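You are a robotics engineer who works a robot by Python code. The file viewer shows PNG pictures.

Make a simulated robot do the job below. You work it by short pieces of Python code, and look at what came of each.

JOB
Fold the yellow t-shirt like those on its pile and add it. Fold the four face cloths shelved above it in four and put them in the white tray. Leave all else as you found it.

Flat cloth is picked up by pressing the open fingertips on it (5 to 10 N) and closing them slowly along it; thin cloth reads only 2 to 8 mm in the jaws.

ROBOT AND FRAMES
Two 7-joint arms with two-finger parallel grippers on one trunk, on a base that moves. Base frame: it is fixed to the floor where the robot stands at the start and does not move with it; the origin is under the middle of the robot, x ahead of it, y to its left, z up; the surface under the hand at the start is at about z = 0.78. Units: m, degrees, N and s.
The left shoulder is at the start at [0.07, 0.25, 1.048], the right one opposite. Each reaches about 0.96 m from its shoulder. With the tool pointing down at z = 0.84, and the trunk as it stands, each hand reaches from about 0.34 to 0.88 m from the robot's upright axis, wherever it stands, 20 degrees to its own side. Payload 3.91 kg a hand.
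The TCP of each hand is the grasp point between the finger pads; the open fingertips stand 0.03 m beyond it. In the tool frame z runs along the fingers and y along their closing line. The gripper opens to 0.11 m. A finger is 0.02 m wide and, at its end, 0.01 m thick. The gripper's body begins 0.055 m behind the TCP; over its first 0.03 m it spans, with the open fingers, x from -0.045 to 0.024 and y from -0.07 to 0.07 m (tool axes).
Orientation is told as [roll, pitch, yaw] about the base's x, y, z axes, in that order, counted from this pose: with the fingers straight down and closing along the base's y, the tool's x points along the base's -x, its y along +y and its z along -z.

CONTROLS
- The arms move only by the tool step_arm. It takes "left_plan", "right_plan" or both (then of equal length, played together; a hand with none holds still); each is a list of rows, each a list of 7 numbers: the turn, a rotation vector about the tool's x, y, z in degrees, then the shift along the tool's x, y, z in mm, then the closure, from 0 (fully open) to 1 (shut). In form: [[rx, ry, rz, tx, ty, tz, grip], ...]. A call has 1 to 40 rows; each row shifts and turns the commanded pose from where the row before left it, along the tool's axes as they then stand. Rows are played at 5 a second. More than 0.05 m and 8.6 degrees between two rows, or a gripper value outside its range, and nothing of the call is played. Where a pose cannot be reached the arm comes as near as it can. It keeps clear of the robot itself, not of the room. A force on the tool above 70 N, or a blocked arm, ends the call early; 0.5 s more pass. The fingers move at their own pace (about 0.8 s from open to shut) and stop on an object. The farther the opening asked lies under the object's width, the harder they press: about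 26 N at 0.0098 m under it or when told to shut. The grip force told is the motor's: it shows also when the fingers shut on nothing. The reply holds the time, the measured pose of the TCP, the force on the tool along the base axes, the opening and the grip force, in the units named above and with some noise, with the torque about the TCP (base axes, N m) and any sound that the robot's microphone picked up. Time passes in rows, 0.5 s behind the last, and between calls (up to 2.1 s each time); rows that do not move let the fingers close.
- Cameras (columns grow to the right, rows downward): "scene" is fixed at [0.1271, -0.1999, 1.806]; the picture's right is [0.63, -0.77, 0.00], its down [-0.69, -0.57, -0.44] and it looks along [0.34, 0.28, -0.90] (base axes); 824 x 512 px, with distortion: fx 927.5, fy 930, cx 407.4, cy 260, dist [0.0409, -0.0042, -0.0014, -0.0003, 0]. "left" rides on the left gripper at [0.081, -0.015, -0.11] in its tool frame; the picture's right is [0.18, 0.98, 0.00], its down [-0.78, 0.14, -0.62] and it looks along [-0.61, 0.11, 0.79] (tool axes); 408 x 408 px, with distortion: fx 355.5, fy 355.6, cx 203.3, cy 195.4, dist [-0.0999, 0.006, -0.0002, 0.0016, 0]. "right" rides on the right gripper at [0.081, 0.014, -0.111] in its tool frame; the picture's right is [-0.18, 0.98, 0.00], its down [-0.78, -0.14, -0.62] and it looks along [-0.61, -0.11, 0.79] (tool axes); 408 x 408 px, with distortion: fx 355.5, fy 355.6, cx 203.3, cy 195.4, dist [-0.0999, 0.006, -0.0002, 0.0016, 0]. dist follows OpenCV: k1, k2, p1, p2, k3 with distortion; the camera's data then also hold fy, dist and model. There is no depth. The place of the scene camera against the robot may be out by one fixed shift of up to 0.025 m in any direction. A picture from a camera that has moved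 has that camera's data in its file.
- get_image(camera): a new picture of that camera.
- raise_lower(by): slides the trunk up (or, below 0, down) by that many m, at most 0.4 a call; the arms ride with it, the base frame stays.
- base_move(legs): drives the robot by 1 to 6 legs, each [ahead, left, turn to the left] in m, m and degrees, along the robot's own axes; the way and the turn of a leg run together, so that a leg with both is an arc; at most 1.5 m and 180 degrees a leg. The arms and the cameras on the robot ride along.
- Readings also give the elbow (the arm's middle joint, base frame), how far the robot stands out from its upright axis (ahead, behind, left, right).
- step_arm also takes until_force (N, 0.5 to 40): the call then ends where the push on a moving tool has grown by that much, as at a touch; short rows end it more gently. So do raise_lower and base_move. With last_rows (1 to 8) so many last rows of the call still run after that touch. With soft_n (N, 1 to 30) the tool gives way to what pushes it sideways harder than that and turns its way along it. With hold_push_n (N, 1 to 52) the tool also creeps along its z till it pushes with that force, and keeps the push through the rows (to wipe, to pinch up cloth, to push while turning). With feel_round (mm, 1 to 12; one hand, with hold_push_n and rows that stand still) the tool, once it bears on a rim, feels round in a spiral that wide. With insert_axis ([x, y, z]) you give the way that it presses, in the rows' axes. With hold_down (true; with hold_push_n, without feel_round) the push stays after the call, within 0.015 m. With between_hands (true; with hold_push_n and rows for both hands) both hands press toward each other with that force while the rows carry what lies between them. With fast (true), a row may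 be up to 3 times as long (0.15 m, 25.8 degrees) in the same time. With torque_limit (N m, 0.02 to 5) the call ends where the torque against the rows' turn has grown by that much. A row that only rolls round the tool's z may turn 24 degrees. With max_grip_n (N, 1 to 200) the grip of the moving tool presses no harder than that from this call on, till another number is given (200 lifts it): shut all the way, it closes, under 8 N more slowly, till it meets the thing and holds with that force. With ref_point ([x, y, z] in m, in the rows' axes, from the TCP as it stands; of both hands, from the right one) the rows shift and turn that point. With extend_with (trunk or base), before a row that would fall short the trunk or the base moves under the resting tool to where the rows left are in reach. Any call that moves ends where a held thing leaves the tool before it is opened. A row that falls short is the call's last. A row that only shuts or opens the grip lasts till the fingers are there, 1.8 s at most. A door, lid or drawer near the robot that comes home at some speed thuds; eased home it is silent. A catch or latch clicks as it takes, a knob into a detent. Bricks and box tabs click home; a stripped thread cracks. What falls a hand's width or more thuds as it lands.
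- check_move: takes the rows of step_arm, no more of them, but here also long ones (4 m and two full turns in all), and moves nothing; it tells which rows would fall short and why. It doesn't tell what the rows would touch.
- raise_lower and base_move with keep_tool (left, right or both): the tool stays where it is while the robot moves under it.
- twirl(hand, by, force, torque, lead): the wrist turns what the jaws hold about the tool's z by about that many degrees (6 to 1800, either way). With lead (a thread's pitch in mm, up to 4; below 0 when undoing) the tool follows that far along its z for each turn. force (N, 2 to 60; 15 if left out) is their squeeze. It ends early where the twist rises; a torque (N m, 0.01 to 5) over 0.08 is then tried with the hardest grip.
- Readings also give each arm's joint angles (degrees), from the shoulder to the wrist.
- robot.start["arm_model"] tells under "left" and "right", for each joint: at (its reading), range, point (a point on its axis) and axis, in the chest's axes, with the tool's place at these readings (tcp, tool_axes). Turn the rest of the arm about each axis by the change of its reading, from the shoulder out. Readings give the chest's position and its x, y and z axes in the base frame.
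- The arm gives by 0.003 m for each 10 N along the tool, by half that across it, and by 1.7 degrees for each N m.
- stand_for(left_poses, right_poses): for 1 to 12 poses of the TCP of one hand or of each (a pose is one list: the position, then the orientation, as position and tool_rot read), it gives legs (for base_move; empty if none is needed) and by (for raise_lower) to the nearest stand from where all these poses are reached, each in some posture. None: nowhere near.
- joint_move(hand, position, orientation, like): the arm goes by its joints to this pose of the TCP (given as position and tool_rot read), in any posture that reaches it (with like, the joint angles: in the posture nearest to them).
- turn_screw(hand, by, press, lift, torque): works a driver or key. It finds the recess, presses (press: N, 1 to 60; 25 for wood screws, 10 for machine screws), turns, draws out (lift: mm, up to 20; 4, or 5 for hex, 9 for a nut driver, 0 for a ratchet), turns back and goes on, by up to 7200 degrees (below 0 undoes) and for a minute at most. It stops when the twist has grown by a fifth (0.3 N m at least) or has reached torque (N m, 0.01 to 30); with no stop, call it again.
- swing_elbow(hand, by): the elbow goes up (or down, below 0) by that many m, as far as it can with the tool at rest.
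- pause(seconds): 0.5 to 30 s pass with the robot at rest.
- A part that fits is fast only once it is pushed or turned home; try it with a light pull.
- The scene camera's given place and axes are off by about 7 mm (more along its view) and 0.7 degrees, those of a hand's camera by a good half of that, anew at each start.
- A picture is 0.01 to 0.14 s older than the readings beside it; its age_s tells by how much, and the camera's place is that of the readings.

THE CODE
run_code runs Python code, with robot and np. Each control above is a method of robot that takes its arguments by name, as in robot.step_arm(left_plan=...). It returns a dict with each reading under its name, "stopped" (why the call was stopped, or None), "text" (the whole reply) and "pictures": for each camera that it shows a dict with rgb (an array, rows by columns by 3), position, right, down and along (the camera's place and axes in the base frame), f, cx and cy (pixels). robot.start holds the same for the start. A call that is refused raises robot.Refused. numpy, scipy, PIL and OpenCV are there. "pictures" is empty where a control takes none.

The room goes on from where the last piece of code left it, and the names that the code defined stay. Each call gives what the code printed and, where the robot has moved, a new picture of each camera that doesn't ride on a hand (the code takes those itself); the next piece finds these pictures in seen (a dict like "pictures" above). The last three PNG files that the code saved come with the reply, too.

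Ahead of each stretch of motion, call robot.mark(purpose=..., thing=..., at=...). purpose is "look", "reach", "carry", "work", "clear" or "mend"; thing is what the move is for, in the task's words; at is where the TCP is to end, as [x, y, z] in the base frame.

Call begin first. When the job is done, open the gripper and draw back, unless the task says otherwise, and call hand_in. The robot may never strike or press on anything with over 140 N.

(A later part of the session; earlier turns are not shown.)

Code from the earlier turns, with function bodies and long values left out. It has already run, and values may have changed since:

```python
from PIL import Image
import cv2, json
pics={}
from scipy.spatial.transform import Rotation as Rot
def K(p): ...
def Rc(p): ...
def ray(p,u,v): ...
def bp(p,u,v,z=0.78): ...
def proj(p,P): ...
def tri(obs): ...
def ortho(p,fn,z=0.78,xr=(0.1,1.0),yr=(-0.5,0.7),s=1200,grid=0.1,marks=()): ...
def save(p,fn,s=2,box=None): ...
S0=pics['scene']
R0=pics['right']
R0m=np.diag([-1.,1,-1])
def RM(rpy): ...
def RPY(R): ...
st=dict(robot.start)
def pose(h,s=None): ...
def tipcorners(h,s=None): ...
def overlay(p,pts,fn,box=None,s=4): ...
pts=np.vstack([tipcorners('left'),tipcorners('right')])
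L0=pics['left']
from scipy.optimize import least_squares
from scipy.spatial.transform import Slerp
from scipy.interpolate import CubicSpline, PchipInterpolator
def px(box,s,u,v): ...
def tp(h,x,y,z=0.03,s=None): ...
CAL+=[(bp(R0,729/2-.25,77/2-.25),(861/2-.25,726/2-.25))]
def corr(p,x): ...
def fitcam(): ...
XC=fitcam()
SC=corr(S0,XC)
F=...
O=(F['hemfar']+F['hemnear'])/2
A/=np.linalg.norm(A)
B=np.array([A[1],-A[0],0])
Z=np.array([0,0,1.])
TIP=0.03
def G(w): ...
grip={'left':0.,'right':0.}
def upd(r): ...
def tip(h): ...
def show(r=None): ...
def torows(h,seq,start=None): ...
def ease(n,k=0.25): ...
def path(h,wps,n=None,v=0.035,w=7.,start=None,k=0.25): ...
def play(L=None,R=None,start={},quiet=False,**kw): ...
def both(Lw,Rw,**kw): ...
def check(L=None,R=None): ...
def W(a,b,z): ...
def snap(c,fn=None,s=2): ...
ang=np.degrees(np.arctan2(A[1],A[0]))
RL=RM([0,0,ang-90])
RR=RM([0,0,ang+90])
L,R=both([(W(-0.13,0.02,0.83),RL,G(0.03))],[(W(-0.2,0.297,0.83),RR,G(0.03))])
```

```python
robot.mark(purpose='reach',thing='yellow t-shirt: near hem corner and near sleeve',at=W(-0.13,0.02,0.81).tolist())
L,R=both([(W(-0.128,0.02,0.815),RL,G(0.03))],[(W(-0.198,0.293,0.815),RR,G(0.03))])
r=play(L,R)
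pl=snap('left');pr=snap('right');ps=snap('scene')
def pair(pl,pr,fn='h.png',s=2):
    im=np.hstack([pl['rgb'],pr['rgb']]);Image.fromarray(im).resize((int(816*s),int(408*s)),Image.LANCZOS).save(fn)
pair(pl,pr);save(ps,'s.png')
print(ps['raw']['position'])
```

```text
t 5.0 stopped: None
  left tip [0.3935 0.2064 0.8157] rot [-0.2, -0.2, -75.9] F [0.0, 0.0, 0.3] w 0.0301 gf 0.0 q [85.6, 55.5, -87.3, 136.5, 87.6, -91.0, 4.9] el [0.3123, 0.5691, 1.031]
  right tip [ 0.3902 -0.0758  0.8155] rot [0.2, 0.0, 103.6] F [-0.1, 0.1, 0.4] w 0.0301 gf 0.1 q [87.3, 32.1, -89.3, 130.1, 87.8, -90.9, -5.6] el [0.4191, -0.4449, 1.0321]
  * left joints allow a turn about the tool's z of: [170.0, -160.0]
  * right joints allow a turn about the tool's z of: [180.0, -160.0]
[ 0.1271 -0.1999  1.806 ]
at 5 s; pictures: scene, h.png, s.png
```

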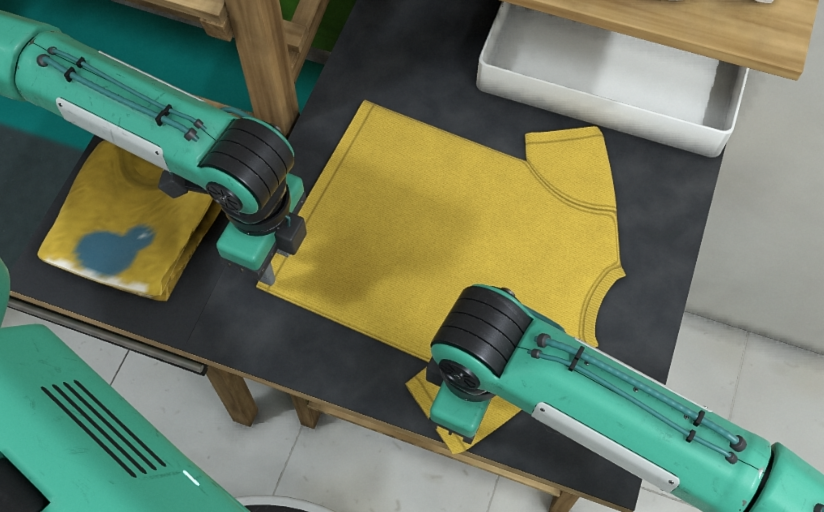

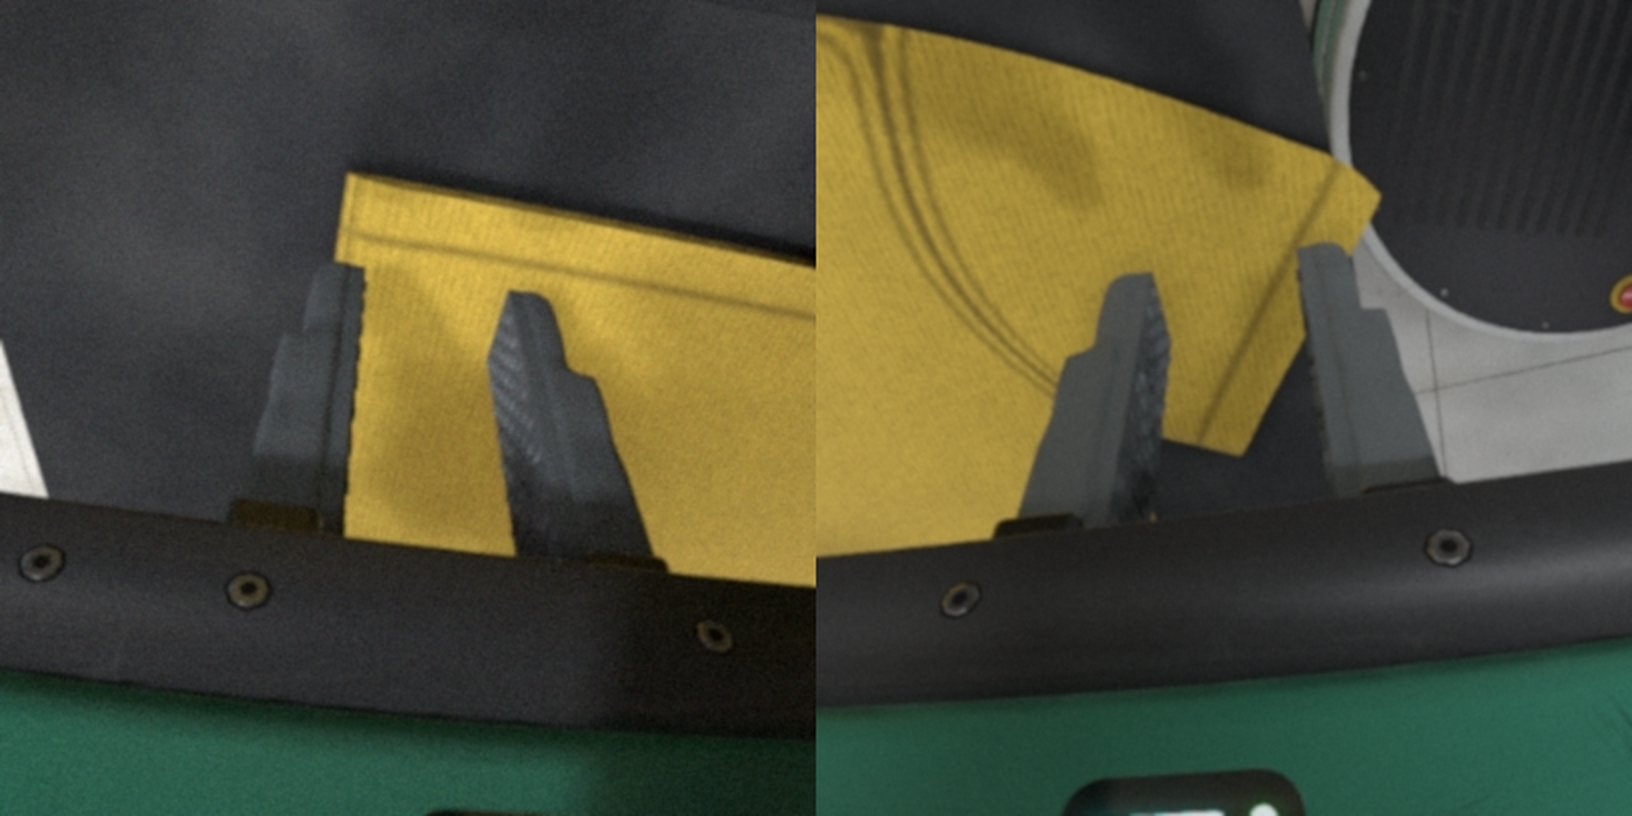

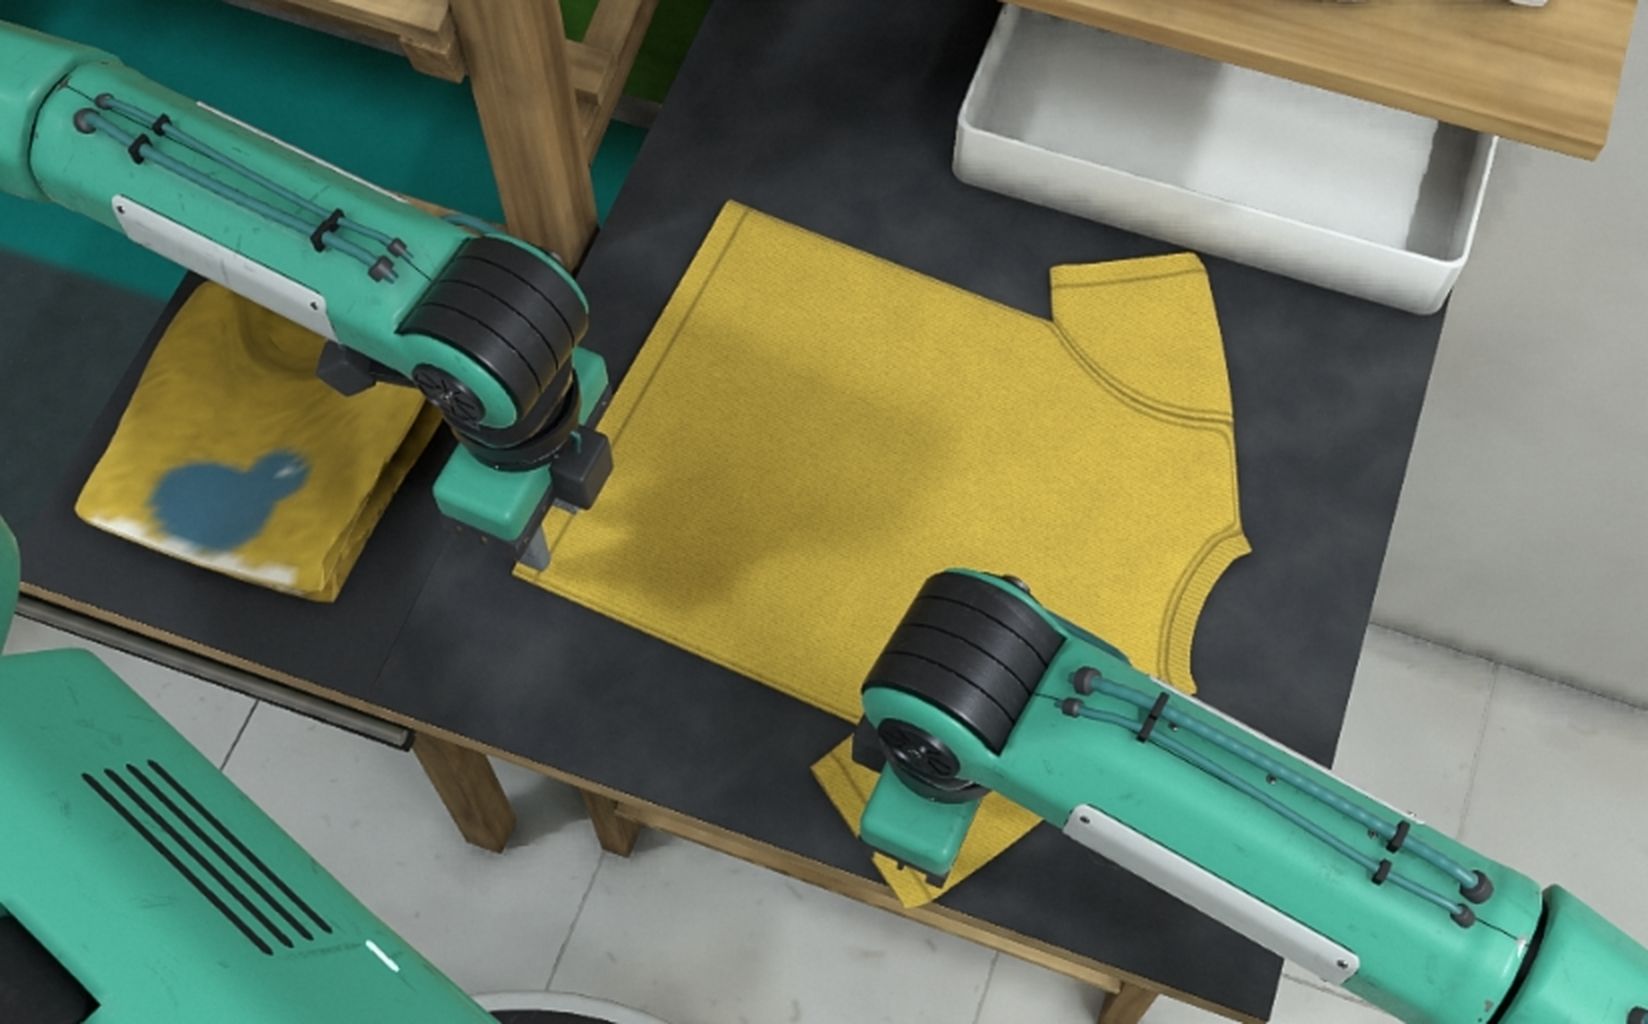

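```python
def az(p,u,v):
    o,d=ray(p,u/2-.25,v/2-.25);return o.round(3),round(np.degrees(np.arctan2(d[1],d[0])),2),round(d[2]/np.hypot(d[0],d[1]),3)
for uv in [(505,235),(455,0),(597,230),(560,0),(440,270),(460,80),(0,130)]: print('S',uv,az(ps,*uv))
for uv in [(615,460),(648,570),(662,425),(720,570),(612,392),(610,360),(816,335),(816,398)]: print('L',uv,az(L0,*uv))
def ab(P): return round(float((P-O)@A),4),round(float((P-O)@B),4)
print('hem corner',ab(bp(pl,347/2-.25,172/2-.25)),ab(bp(pl,816/2-.25,266/2-.25)),ab(bp(pl,335/2-.25,260/2-.25)))
for uv in [(1381,195),(1243,456),(1332,155),(880,25),(1300,0)]:
    print(uv,ab(bp(pr,(uv[0]-816)/2-.25,uv[1]/2-.25)))
def foot(h,z=0.78):
    c=tipcorners(h);c[:,2]=z;return c
overlay(pl,np.vstack([foot('left'),tipcorners('left')]),'a.png',None,2);overlay(pr,np.vstack([foot('right'),tipcorners('right')]),'b.png',None,2)
save(L0,'c.png',6,(280,140,408,310))
```

```text
S (505, 235) (array([ 0.122, -0.212,  1.795]), np.float64(54.9), np.float64(-1.379))
S (455, 0) (array([ 0.122, -0.212,  1.795]), np.float64(54.39), np.float64(-1.08))
S (597, 230) (array([ 0.122, -0.212,  1.795]), np.float64(50.24), np.float64(-1.399))
S (560, 0) (array([ 0.122, -0.212,  1.795]), np.float64(49.98), np.float64(-1.1))
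S (440, 270) (array([ 0.122, -0.212,  1.795]), np.float64(58.57), np.float64(-1.404))
S (460, 80) (array([ 0.122, -0.212,  1.795]), np.float64(55.07), np.float64(-1.167))
S (0, 130) (array([ 0.122, -0.212,  1.795]), np.float64(73.5), np.float64(-1.054))
L (615, 460) (array([0.364, 0.211, 1.038]), np.float64(32.59), np.float64(-0.968))
L (648, 570) (array([0.364, 0.211, 1.038]), np.float64(32.49), np.float64(-0.711))
L (662, 425) (array([0.364, 0.211, 1.038]), np.float64(38.54), np.float64(-1.017))
L (720, 570) (array([0.364, 0.211, 1.038]), np.float64(38.5), np.float64(-0.675))
L (612, 392) (array([0.364, 0.211, 1.038]), np.float64(34.66), np.float64(-1.157))
L (610, 360) (array([0.364, 0.211, 1.038]), np.float64(35.74), np.float64(-1.26))
L (816, 335) (array([0.364, 0.211, 1.038]), np.float64(56.7), np.float64(-1.041))
L (816, 398) (array([0.364, 0.211, 1.038]), np.float64(53.19), np.float64(-0.913))
hem corner (-0.1473, 0.0082) (-0.0126, 0.0094) (-0.1472, 0.0339)
(1381, 195) (-0.2419, 0.2958)
(1243, 456) (-0.1909, 0.2108)
(1332, 155) (-0.2303, 0.3087)
(880, 25) (-0.1307, 0.3608)
(1300, 0) (-0.2269, 0.3461)
at 5 s; pictures: a.png, b.png, c.png
```

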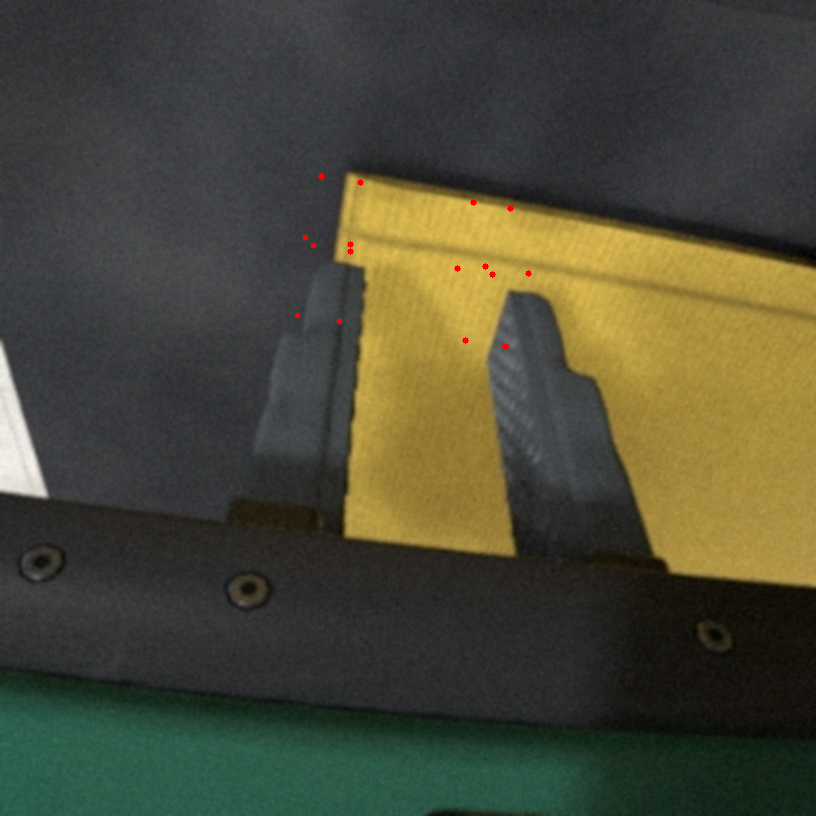

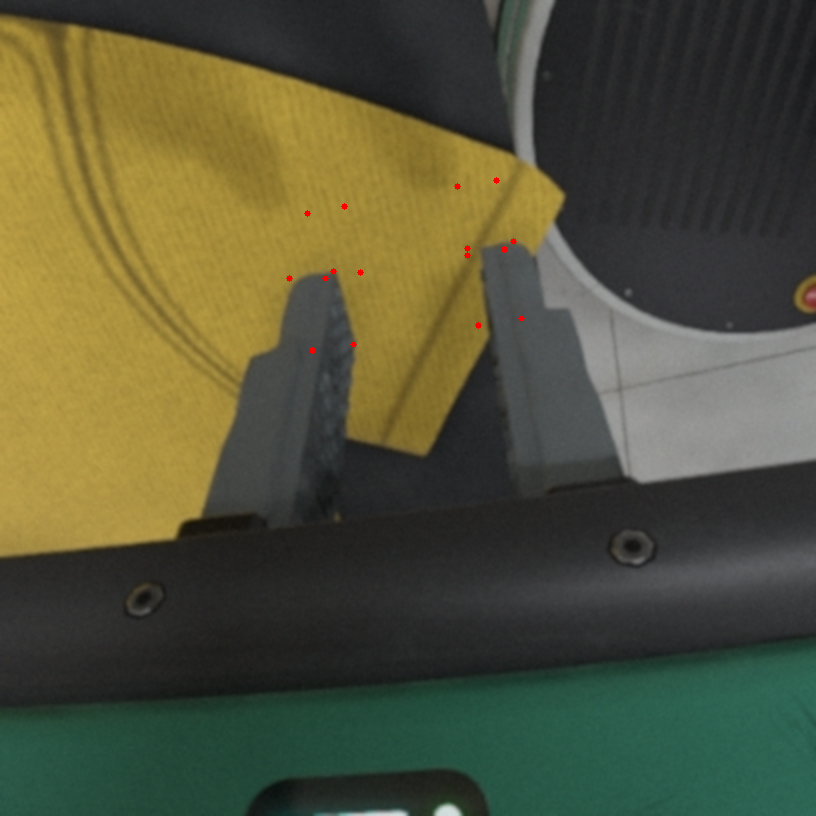

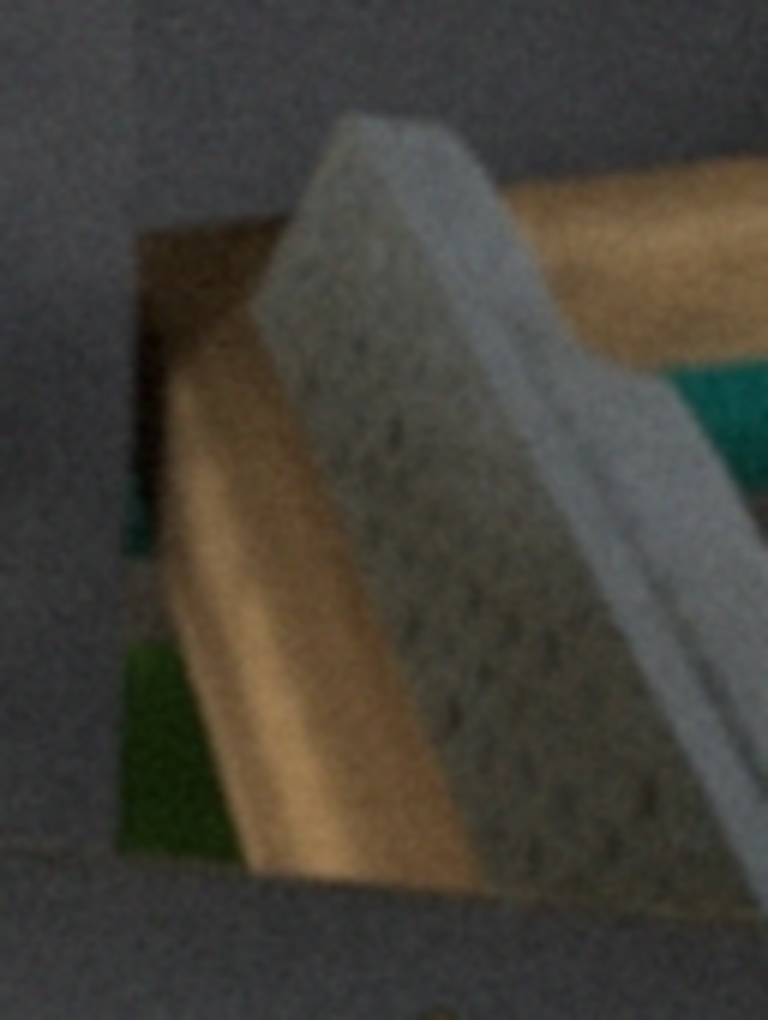

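```python
e1=bp(SC,10,290);e2=bp(SC,638,511)
tdir=(e1-e2)/np.linalg.norm(e1-e2);print('edge',e1,e2,np.degrees(np.arctan2(tdir[1],tdir[0]))-90)
M=tdir;N=np.array([M[1],-M[0],0])
def nm(P): return np.array([P@N,P@M,P[2]]).round(3)
def NM(n,m,z): return n*N+m*M+z*Z
print('edge n',nm(e1),nm(e2))
for n_,uv,z in [('R cab',(50,350),0),('R cab2',(0,290),0),('R cab3',(40,380),0),('R wall1',(155,480),0),('R wall2',(325,408),0),('R corner',(157,190),.78),('R edge',(410,513),.78)]:
    print(n_,nm(bp(R0,uv[0]/2,uv[1]/2,z)))
for n_,uv,z in [('wall1',(1372,622),0),('wall2',(1648,712),0),('leg1',(500,850),0),('leg2',(625,855),0),('leg3',(1120,1020),0.6),('tray fl',(960,180),.78),('tray fr',(1440,312),.78),('tl edge',(712,0),.78),('tl edge',(597,230),.78),('tr edge',(1450,295),.78),('base',(500,995),.25),('small back',(222,208),.78)]:
    print(n_,nm(bp(SC,uv[0]/2,uv[1]/2,z)))
for z in(0.95,1.0,1.05,1.1,1.15,1.2): print(z,'shelf corner',nm(bp(SC,1604/2,145/2,z)),nm(bp(SC,1050/2,0,z)))
for uv in [(530,100),(560,250),(620,320),(700,333),(800,320)]: print('base rim',[np.hypot(*bp(pr,uv[0]/2,uv[1]/2,z)[:2]).round(3) for z in(0.1,0.2,0.3,0.4)])
save(R0,'a.png',6,(0,100,130,300));save(ps,'b.png',4,(90,0,400,170));save(ps,'c.png',5,(560,0,824,100))
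```

```text
edge [0.18261387 0.44627656 0.78      ] [ 0.42959537 -0.27877153  0.78      ] 18.810975876369213
edge n [0.317 0.364 0.78 ] [ 0.317 -0.402  0.78 ]
R cab [ 0.589 -1.201  0.   ]
R cab2 [ 0.443 -1.185  0.   ]
R cab3 [ 0.631 -1.275  0.   ]
R wall1 [ 0.961 -1.257  0.   ]
R wall2 [ 0.974 -0.81   0.   ]
R corner [ 0.317 -0.395  0.78 ]
R edge [ 0.579 -0.399  0.78 ]
wall1 [ 0.959 -0.526  0.   ]
wall2 [ 0.956 -0.808  0.   ]
leg1 [0.427 0.233 0.   ]
leg2 [0.464 0.115 0.   ]
leg3 [ 0.332 -0.339  0.6  ]
tray fl [ 0.784 -0.074  0.78 ]
tray fr [ 0.789 -0.395  0.78 ]
tl edge [0.872 0.137 0.78 ]
tl edge [0.665 0.138 0.78 ]
tr edge [ 0.804 -0.399  0.78 ]
base [0.263 0.117 0.25 ]
small back [0.597 0.377 0.78 ]
0.95 shelf corner [ 0.802 -0.432  0.95 ] [ 0.8   -0.112  0.95 ]
1.0 shelf corner [ 0.758 -0.421  1.   ] [ 0.755 -0.12   1.   ]
1.05 shelf corner [ 0.713 -0.409  1.05 ] [ 0.711 -0.127  1.05 ]
1.1 shelf corner [ 0.668 -0.398  1.1  ] [ 0.666 -0.135  1.1  ]
1.15 shelf corner [ 0.623 -0.387  1.15 ] [ 0.622 -0.142  1.15 ]
1.2 shelf corner [ 0.579 -0.375  1.2  ] [ 0.577 -0.15   1.2  ]
base rim [np.float64(0.244), np.float64(0.256), np.float64(0.272), np.float64(0.291)]
base rim [np.float64(0.308), np.float64(0.285), np.float64(0.272), np.float64(0.27)]
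base rim [np.float64(0.37), np.float64(0.319), np.float64(0.278), np.float64(0.252)]
base rim [np.float64(0.386), np.float64(0.318), np.float64(0.257), np.float64(0.213)]
base rim [np.float64(0.408), np.float64(0.322), np.float64(0.24), np.float64(0.171)]
at 5 s; pictures: a.png, b.png, c.png
```

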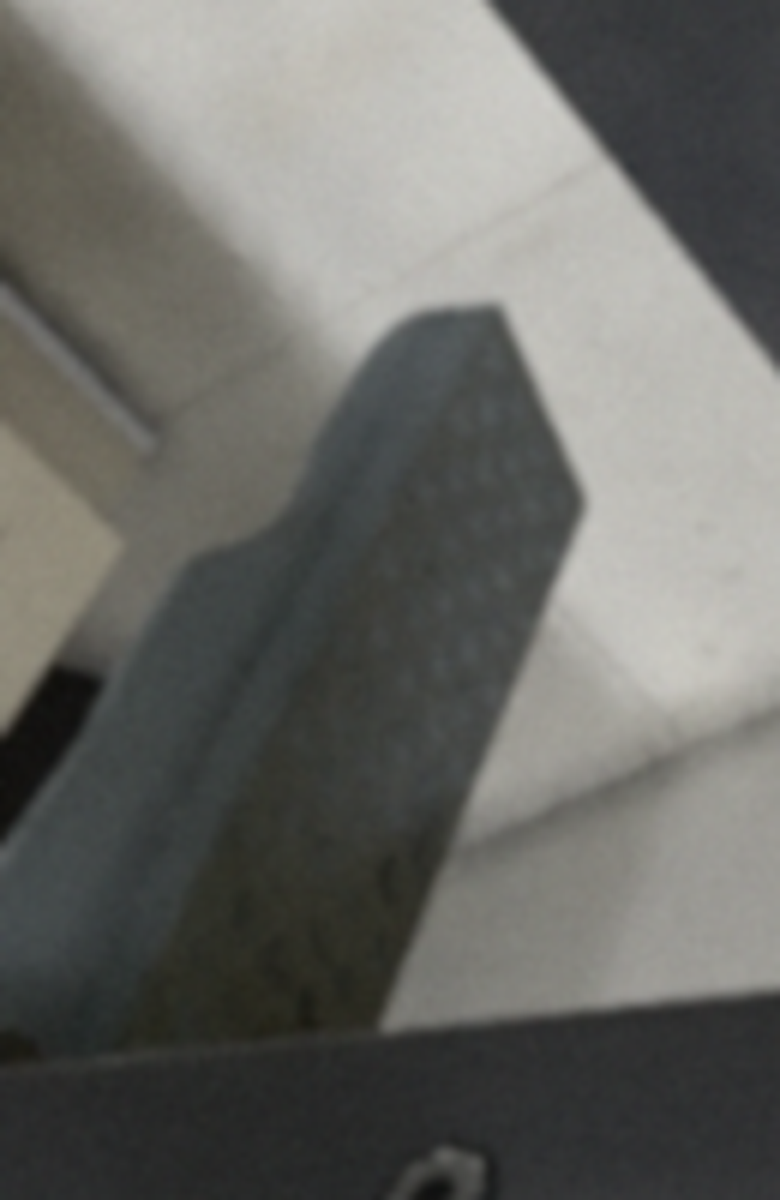

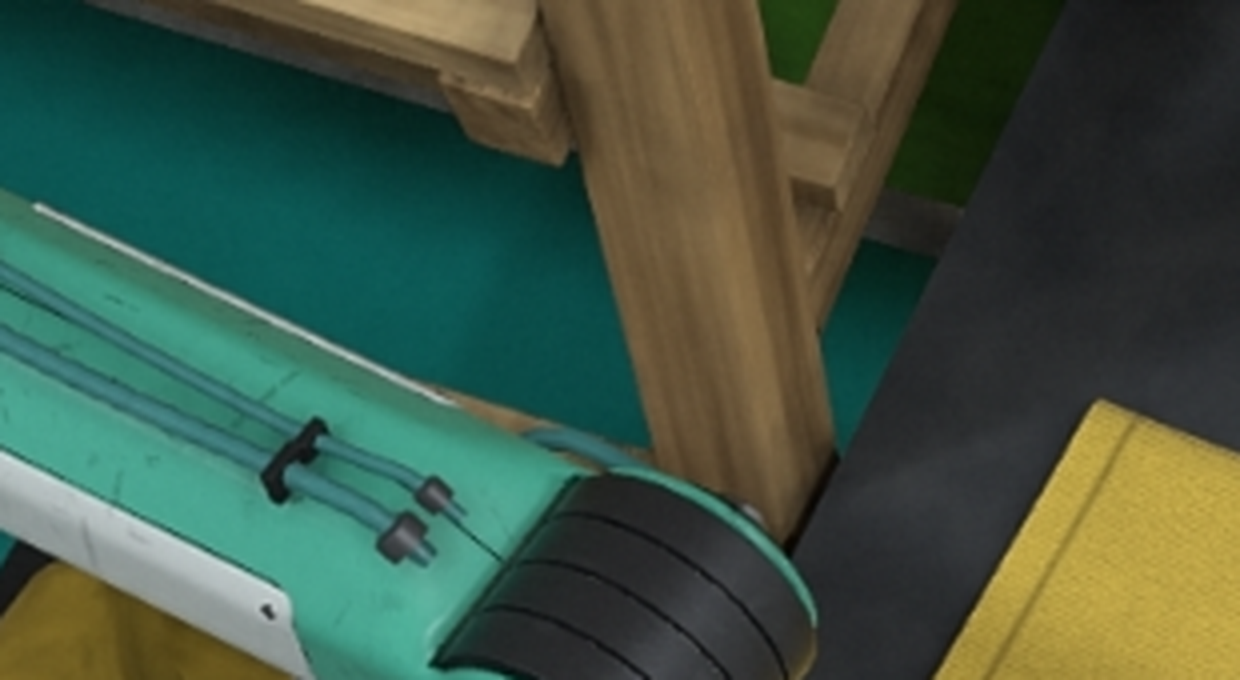

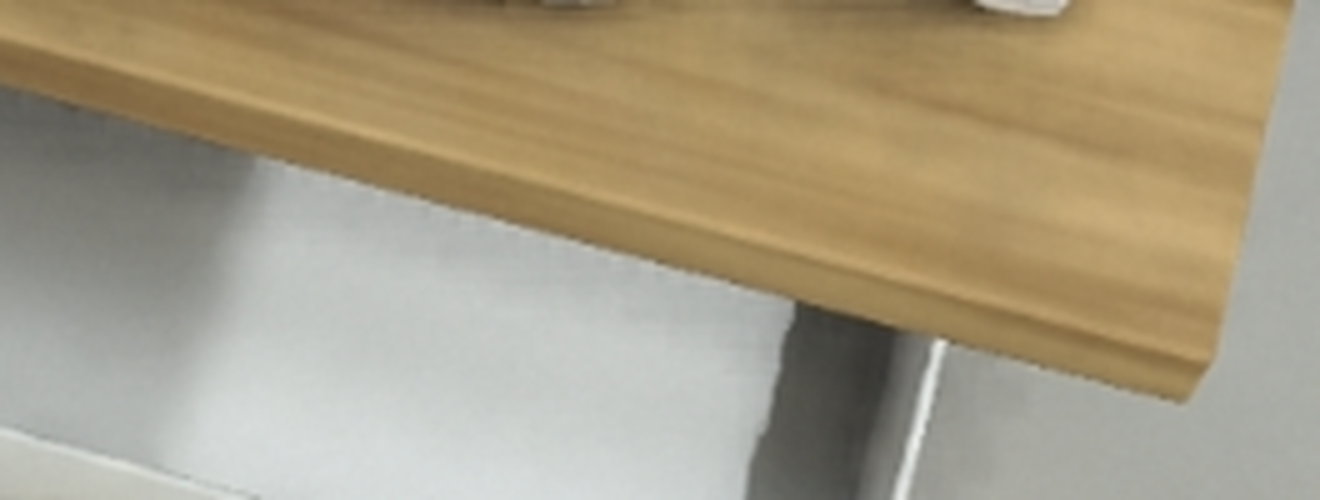

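```python
HC={'left':np.array([-.0044,-.0049,0,0,0,0]),'right':np.array([-.002,.0004,0,0,0,0])}
def snap(c,fn=None,s=2):
    raw=robot.get_image(camera=c)['pictures'][c]
    p=corr(raw,XC if c=='scene' else HC[c]);p['raw']=raw;p['st']=dict(st)
    if fn: save(p,fn,s)
    return p
def line(h,T,n,R=None,g=None): return path(h,[(T,R,g)],n=n,k=0)
TL,_=tip('left');TR,_=tip('right')
r=play(line('left',[*TL[:2],0.768],10,RL),line('right',[*TR[:2],0.768],10,RR),until_force=3)
def still(n,g0,g1): return [[0,0,0,0,0,0,float(g)] for g in np.linspace(g0,g1,n+1)[1:]]
g=grip['left']
r=upd(robot.step_arm(left_plan=still(3,g,g)+still(8,g,1)+still(1,1,1),right_plan=still(3,g,g)+still(8,g,1)+still(1,1,1),hold_push_n=7));show(r)
grip['left']=grip['right']=1.
pl=snap('left');pr=snap('right');pair(pl,pr)
```

```text
t 7.1 stopped: stopped in row 8 (left hand): the force on the tool changed by as much as was asked; the commanded pose now lies on the row's line, as far along as the tool got
  left tip [0.3939 0.2058 0.7857] rot [0.3, 0.0, -76.4] F [0.1, 0.3, 1.6] w 0.0301 gf 0.1 q [82.2, 55.2, -89.4, 136.3, 82.2, -89.2, 4.7] el [0.312, 0.567, 1.0151]
  right tip [ 0.3899 -0.0757  0.7861] rot [-0.1, -0.2, 104.1] F [-0.1, 0.2, 0.0] w 0.0301 gf 0.1 q [84.4, 32.2, -91.8, 130.0, 83.0, -89.2, -6.2] el [0.417, -0.446, 1.014]
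  * left joints allow a turn about the tool's z of: [170.0, -170.0]
  * right joints allow a turn about the tool's z of: [180.0, -160.0]
  * stopped in row 8 (left hand): the force on the tool changed by as much as was asked; the commanded pose now lies on the row's line, as far along as the tool got
t 14.8 stopped: None
  left tip [0.3938 0.2062 0.7852] rot [0.3, -0.2, -76.3] F [1.0, -1.0, 7.1] w 0.0024 gf 25.7 q [82.0, 55.5, -89.3, 136.2, 82.1, -89.0, 4.4] el [0.3112, 0.568, 1.0151]
  right tip [ 0.3904 -0.0755  0.7791] rot [-0.1, -0.1, 104.2] F [0.1, 0.5, 6.6] w 0.0002 gf 1.5 q [83.7, 32.1, -92.3, 129.7, 82.0, -88.9, -6.4] el [0.4172, -0.4459, 1.009]
  * left_mean force: [0.91, -0.63, 6.85]
  * right_mean force: [-0.19, 0.17, 6.29]
  * left joints allow a turn about the tool's z of: [170.0, -170.0]
  * right joints allow a turn about the tool's z of: [180.0, -160.0]
at 15 s; pictures: scene, h.png
```

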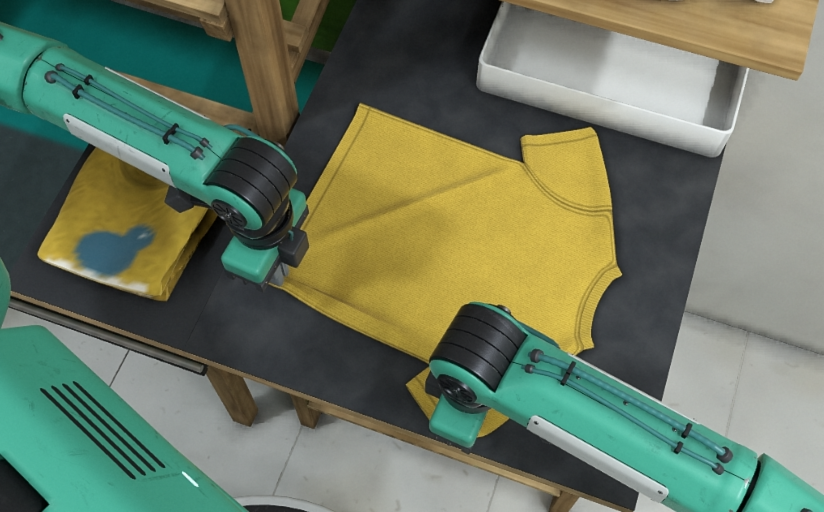

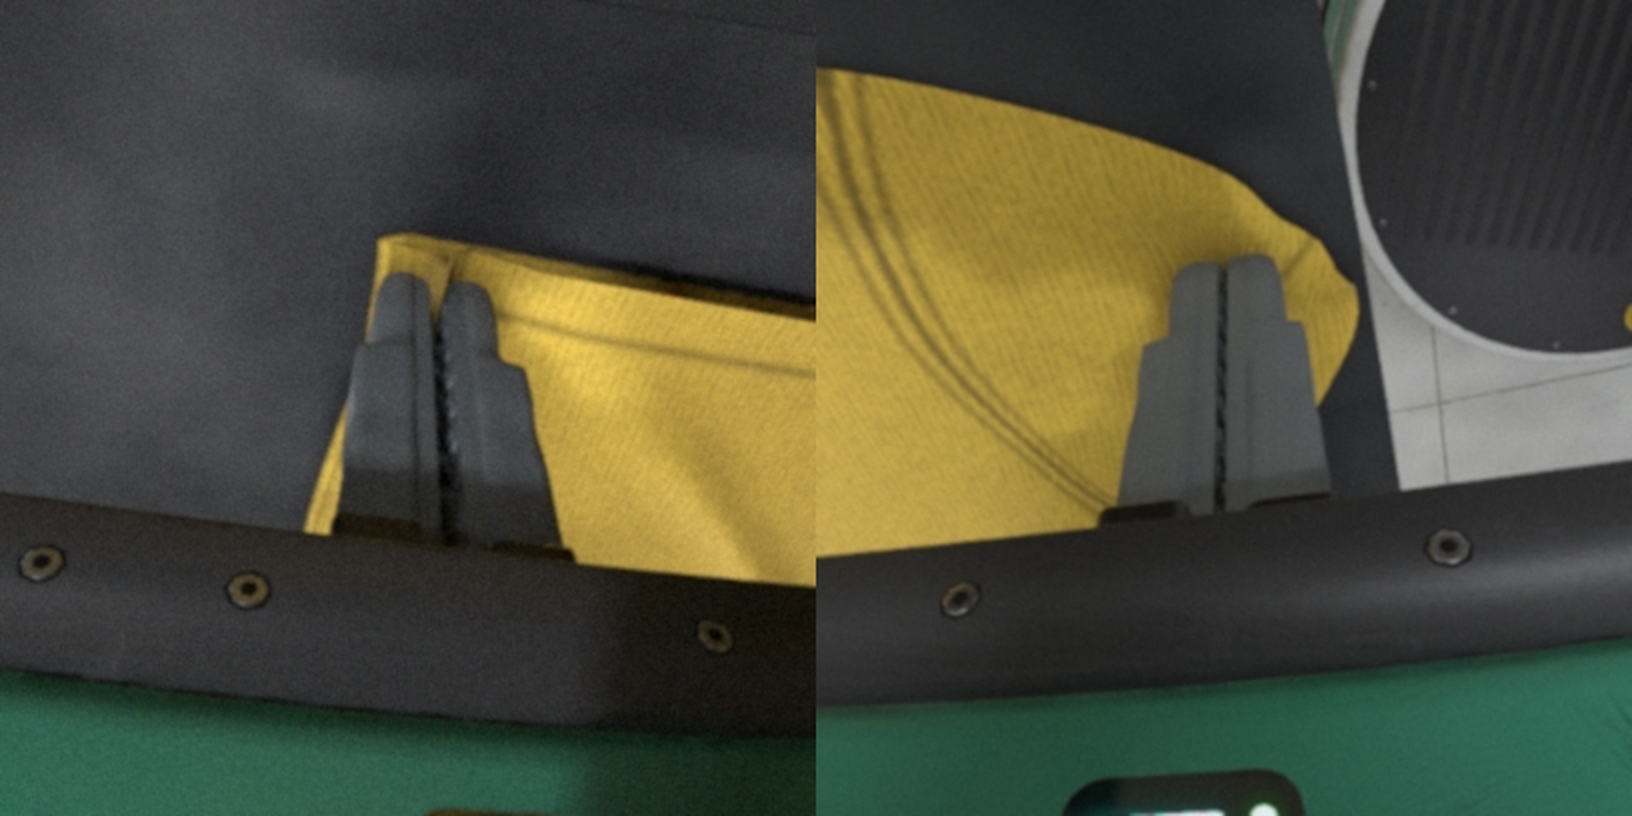

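```python
save(pr,'a.png',5,(120,50,330,270));save(pl,'b.png',5,(130,90,340,290));ps=snap('scene');save(ps,'c.png',3,(230,80,680,470))
for uv in [(1357,290),(1320,240),(1230,175),(1322,400),(1375,290)]: print(uv,ab(bp(pr,(uv[0]-816)/2-.25,uv[1]/2-.25)))
print(ab(tip('right')[0]),ab(tip('left')[0]))
```

```text
(1357, 290) (-0.2274, 0.2905)
(1320, 240) (-0.2203, 0.3042)
(1230, 175) (-0.2036, 0.3218)
(1322, 400) (-0.2167, 0.2601)
(1375, 290) (-0.2314, 0.2898)
(-0.199, 0.2932) (-0.1285, 0.0203)
at 15 s; pictures: a.png, b.png, c.png
```

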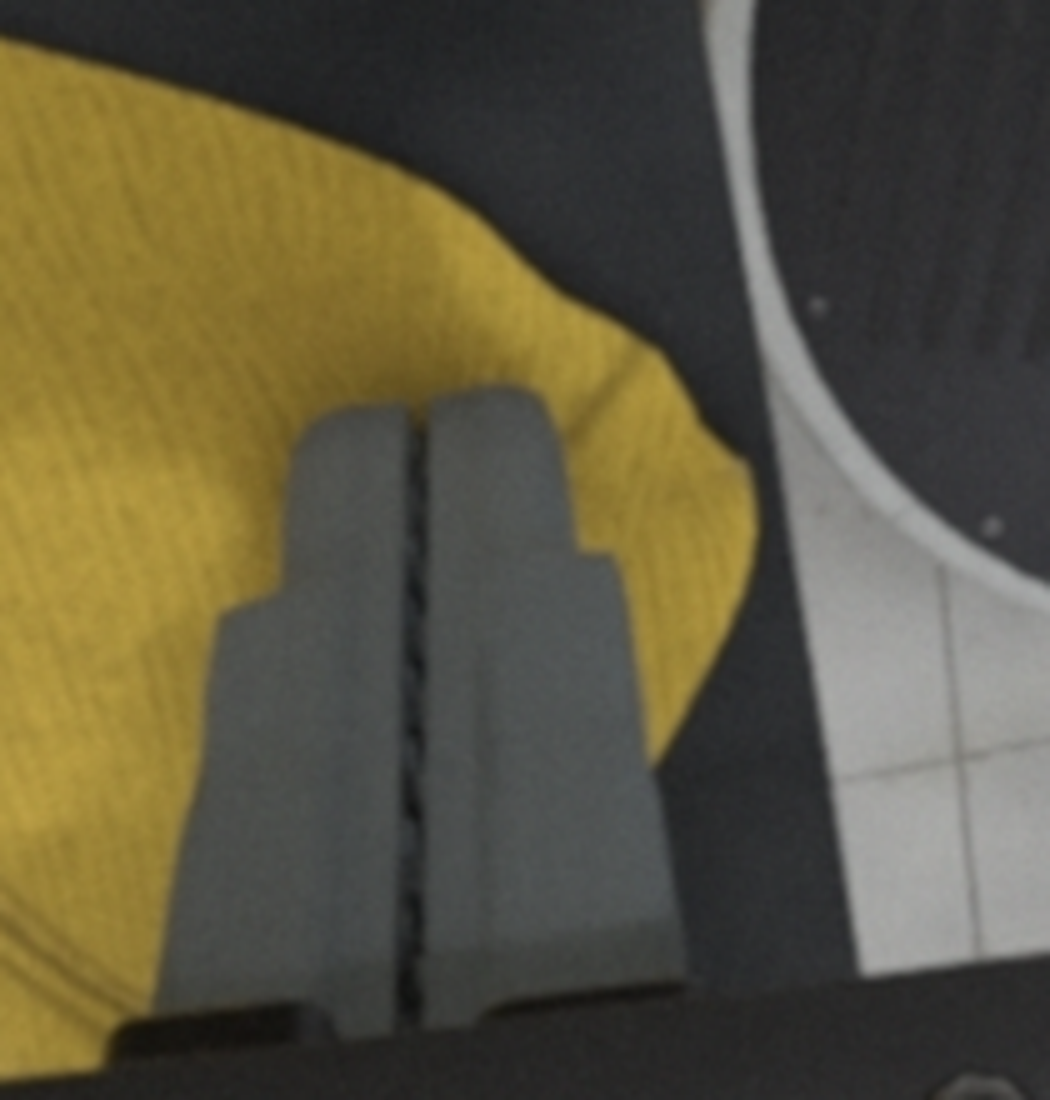

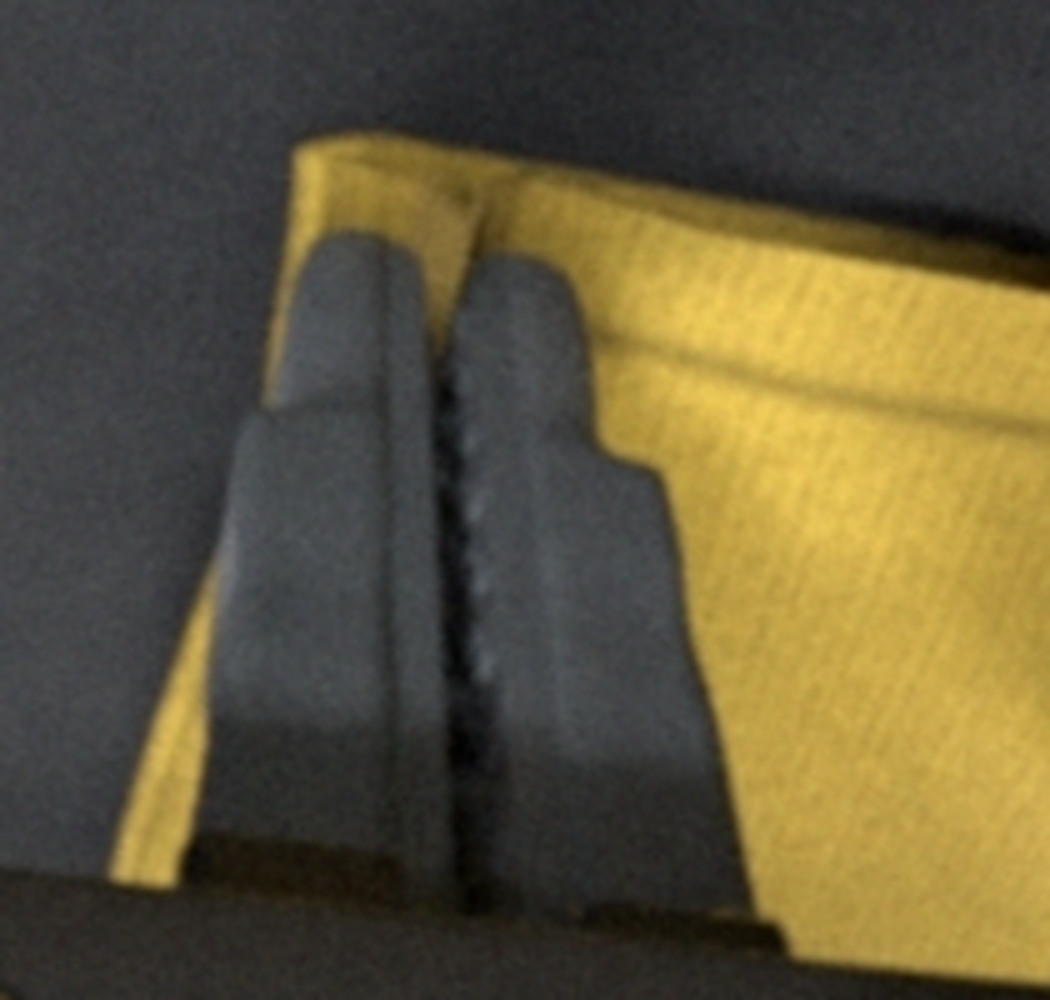

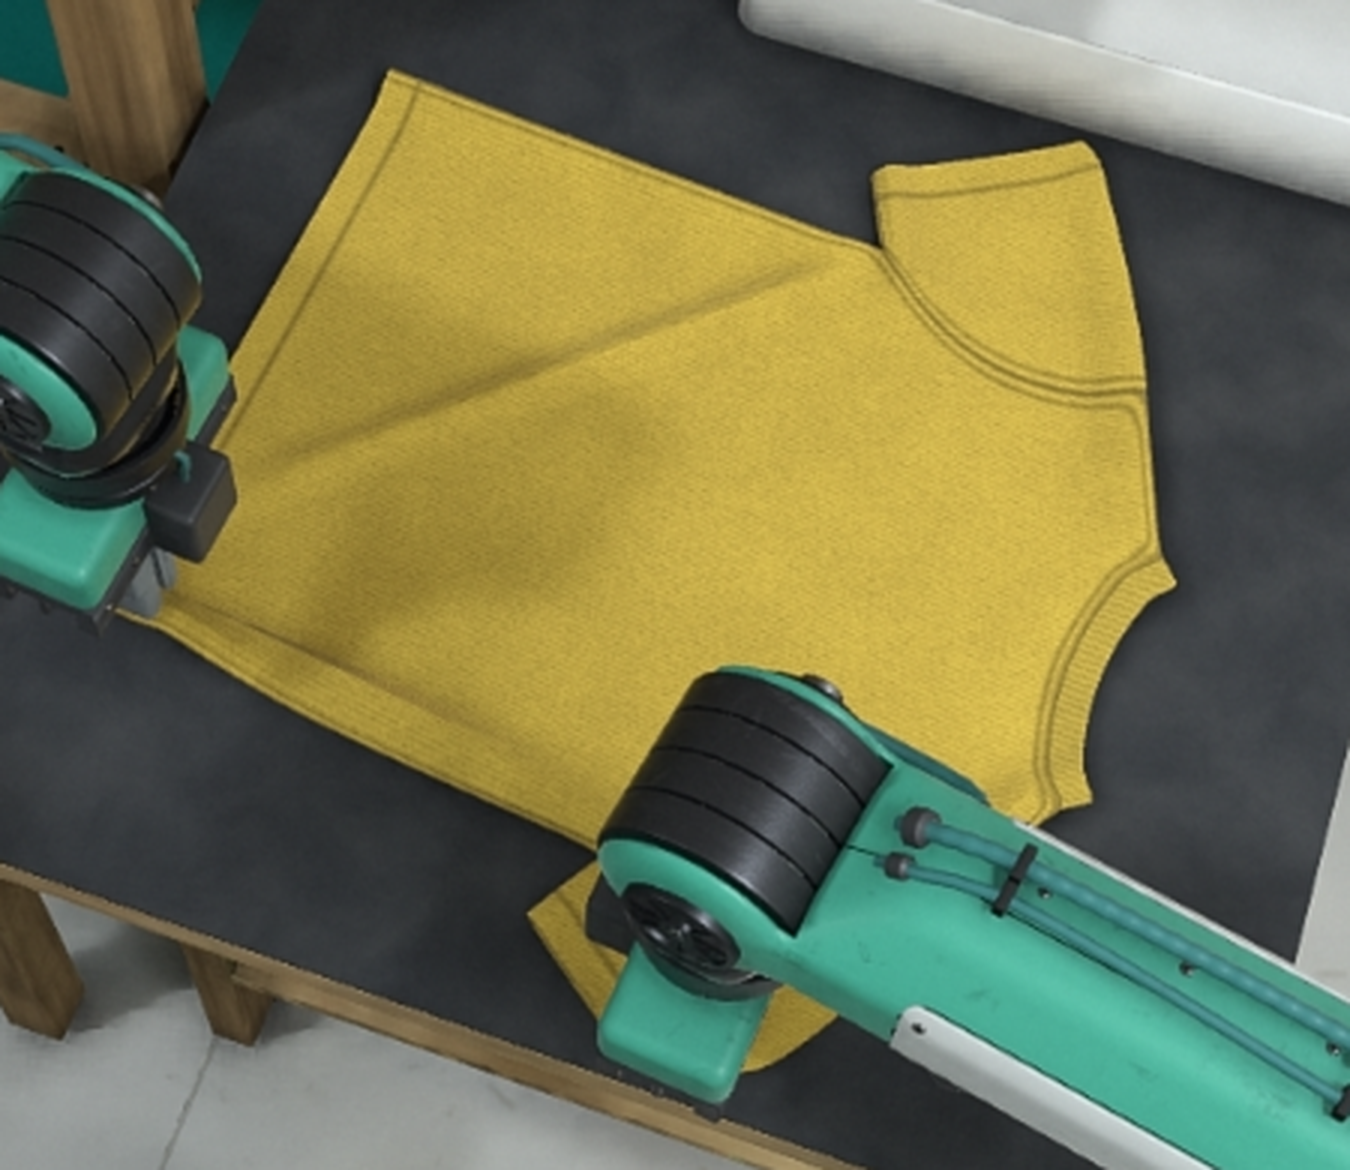

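```python
robot.mark(purpose='mend',thing='yellow t-shirt: near sleeve (first pinch missed)',at=W(-0.188,0.29,0.81).tolist())
play(R=path('right',[(W(-0.197,0.293,0.795),RR,1.),(W(-0.188,0.29,0.80),RR,G(0.046)),(W(-0.188,0.29,0.792),RR,G(0.046))],n=6))
pr=snap('right');overlay(pr,foot('right'),'a.png',None,2)
```

```text
t 16.3 stopped: None
  left tip [0.3939 0.2063 0.7852] rot [0.3, -0.1, -76.3] F [0.8, -0.3, 7.6] w 0.0024 gf 26.4 q [82.0, 55.5, -89.3, 136.2, 82.1, -89.1, 4.5] el [0.3112, 0.568, 1.0151]
  right tip [ 0.3994 -0.0701  0.7889] rot [0.1, 0.0, 103.5] F [0.1, 0.1, 0.3] w 0.0464 gf 0.0 q [84.5, 31.2, -91.2, 128.0, 83.7, -89.7, -6.7] el [0.421, -0.4401, 1.014]
  * right joints allow a turn about the tool's z of: [180.0, -160.0]
at 16 s; pictures: scene, a.png
```

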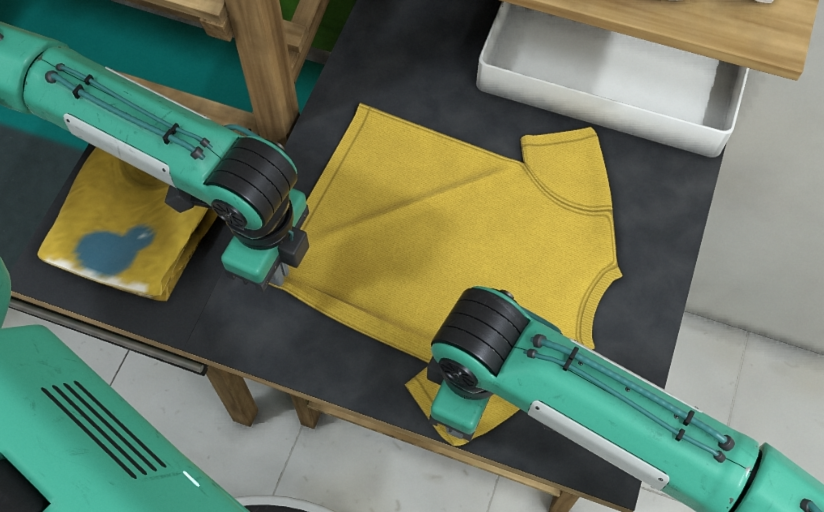

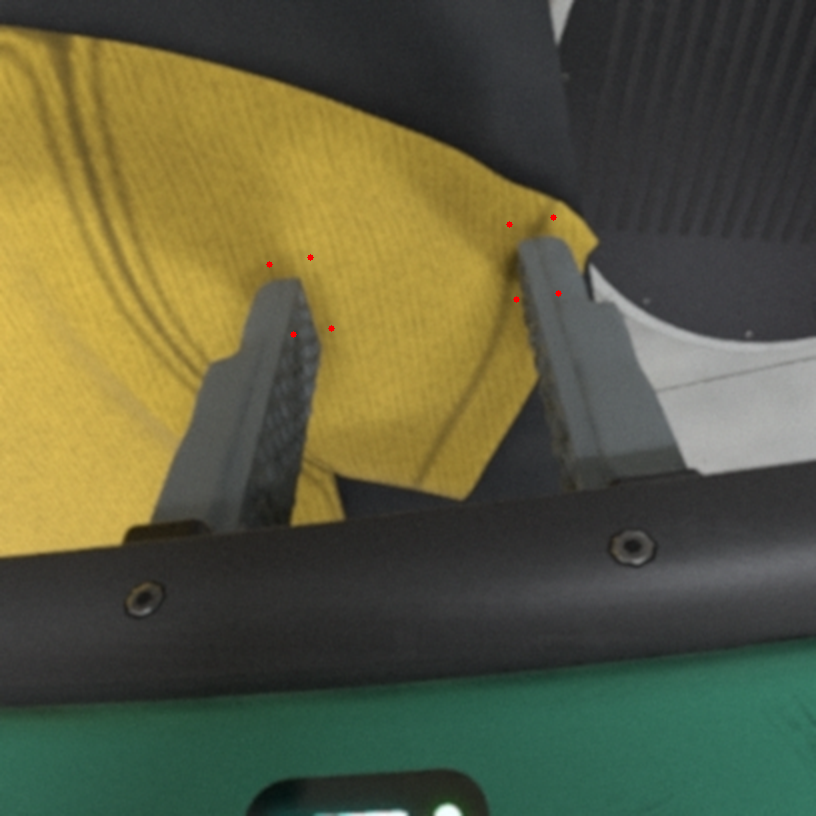

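```python
TR,_=tip('right')
r=play(R=line('right',[*TR[:2],0.770],6,RR),until_force=3)
g=grip['right']
r=upd(robot.step_arm(right_plan=still(2,g,g)+still(11,g,1),hold_push_n=7));show(r);grip['right']=1.
pr=snap('right','a.png')
```

```text
t 17.9 stopped: stopped in row 5 (right hand): the force on the tool changed by as much as was asked; the commanded pose now lies on the row's line, as far along as the tool got
  left tip [0.3935 0.2061 0.7862] rot [0.1, 0.0, -76.3] F [-0.2, 0.0, 1.1] w 0.0022 gf 26.3 q [82.1, 55.3, -89.2, 136.2, 82.5, -89.2, 4.5] el [0.3121, 0.5679, 1.0148]
  right tip [ 0.4001 -0.0701  0.7798] rot [0.1, 0.0, 103.5] F [0.3, 0.2, 1.1] w 0.0464 gf 0.0 q [83.6, 31.3, -91.8, 127.8, 82.4, -89.3, -6.9] el [0.4199, -0.4399, 1.0088]
  * right joints allow a turn about the tool's z of: [180.0, -160.0]
  * stopped in row 5 (right hand): the force on the tool changed by as much as was asked; the commanded pose now lies on the row's line, as far along as the tool got
t 25.6 stopped: None
  left tip [0.3934 0.2061 0.7861] rot [0.1, -0.1, -76.3] F [-0.2, -0.2, 1.3] w 0.0022 gf 26.7 q [82.0, 55.3, -89.2, 136.1, 82.4, -89.2, 4.5] el [0.3121, 0.5679, 1.0148]
  right tip [ 0.3998 -0.0703  0.779 ] rot [0.0, 0.2, 104.0] F [-0.2, 0.1, 7.0] w 0.0032 gf 3.8 q [83.6, 31.1, -92.0, 127.7, 82.3, -89.4, -7.3] el [0.4209, -0.4401, 1.0081]
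  * left_mean force: [-0.24, -0.08, 1.31]
  * right_mean force: [-0.13, 0.04, 6.87]
  * right joints allow a turn about the tool's z of: [180.0, -160.0]
at 26 s; pictures: scene, a.png
```

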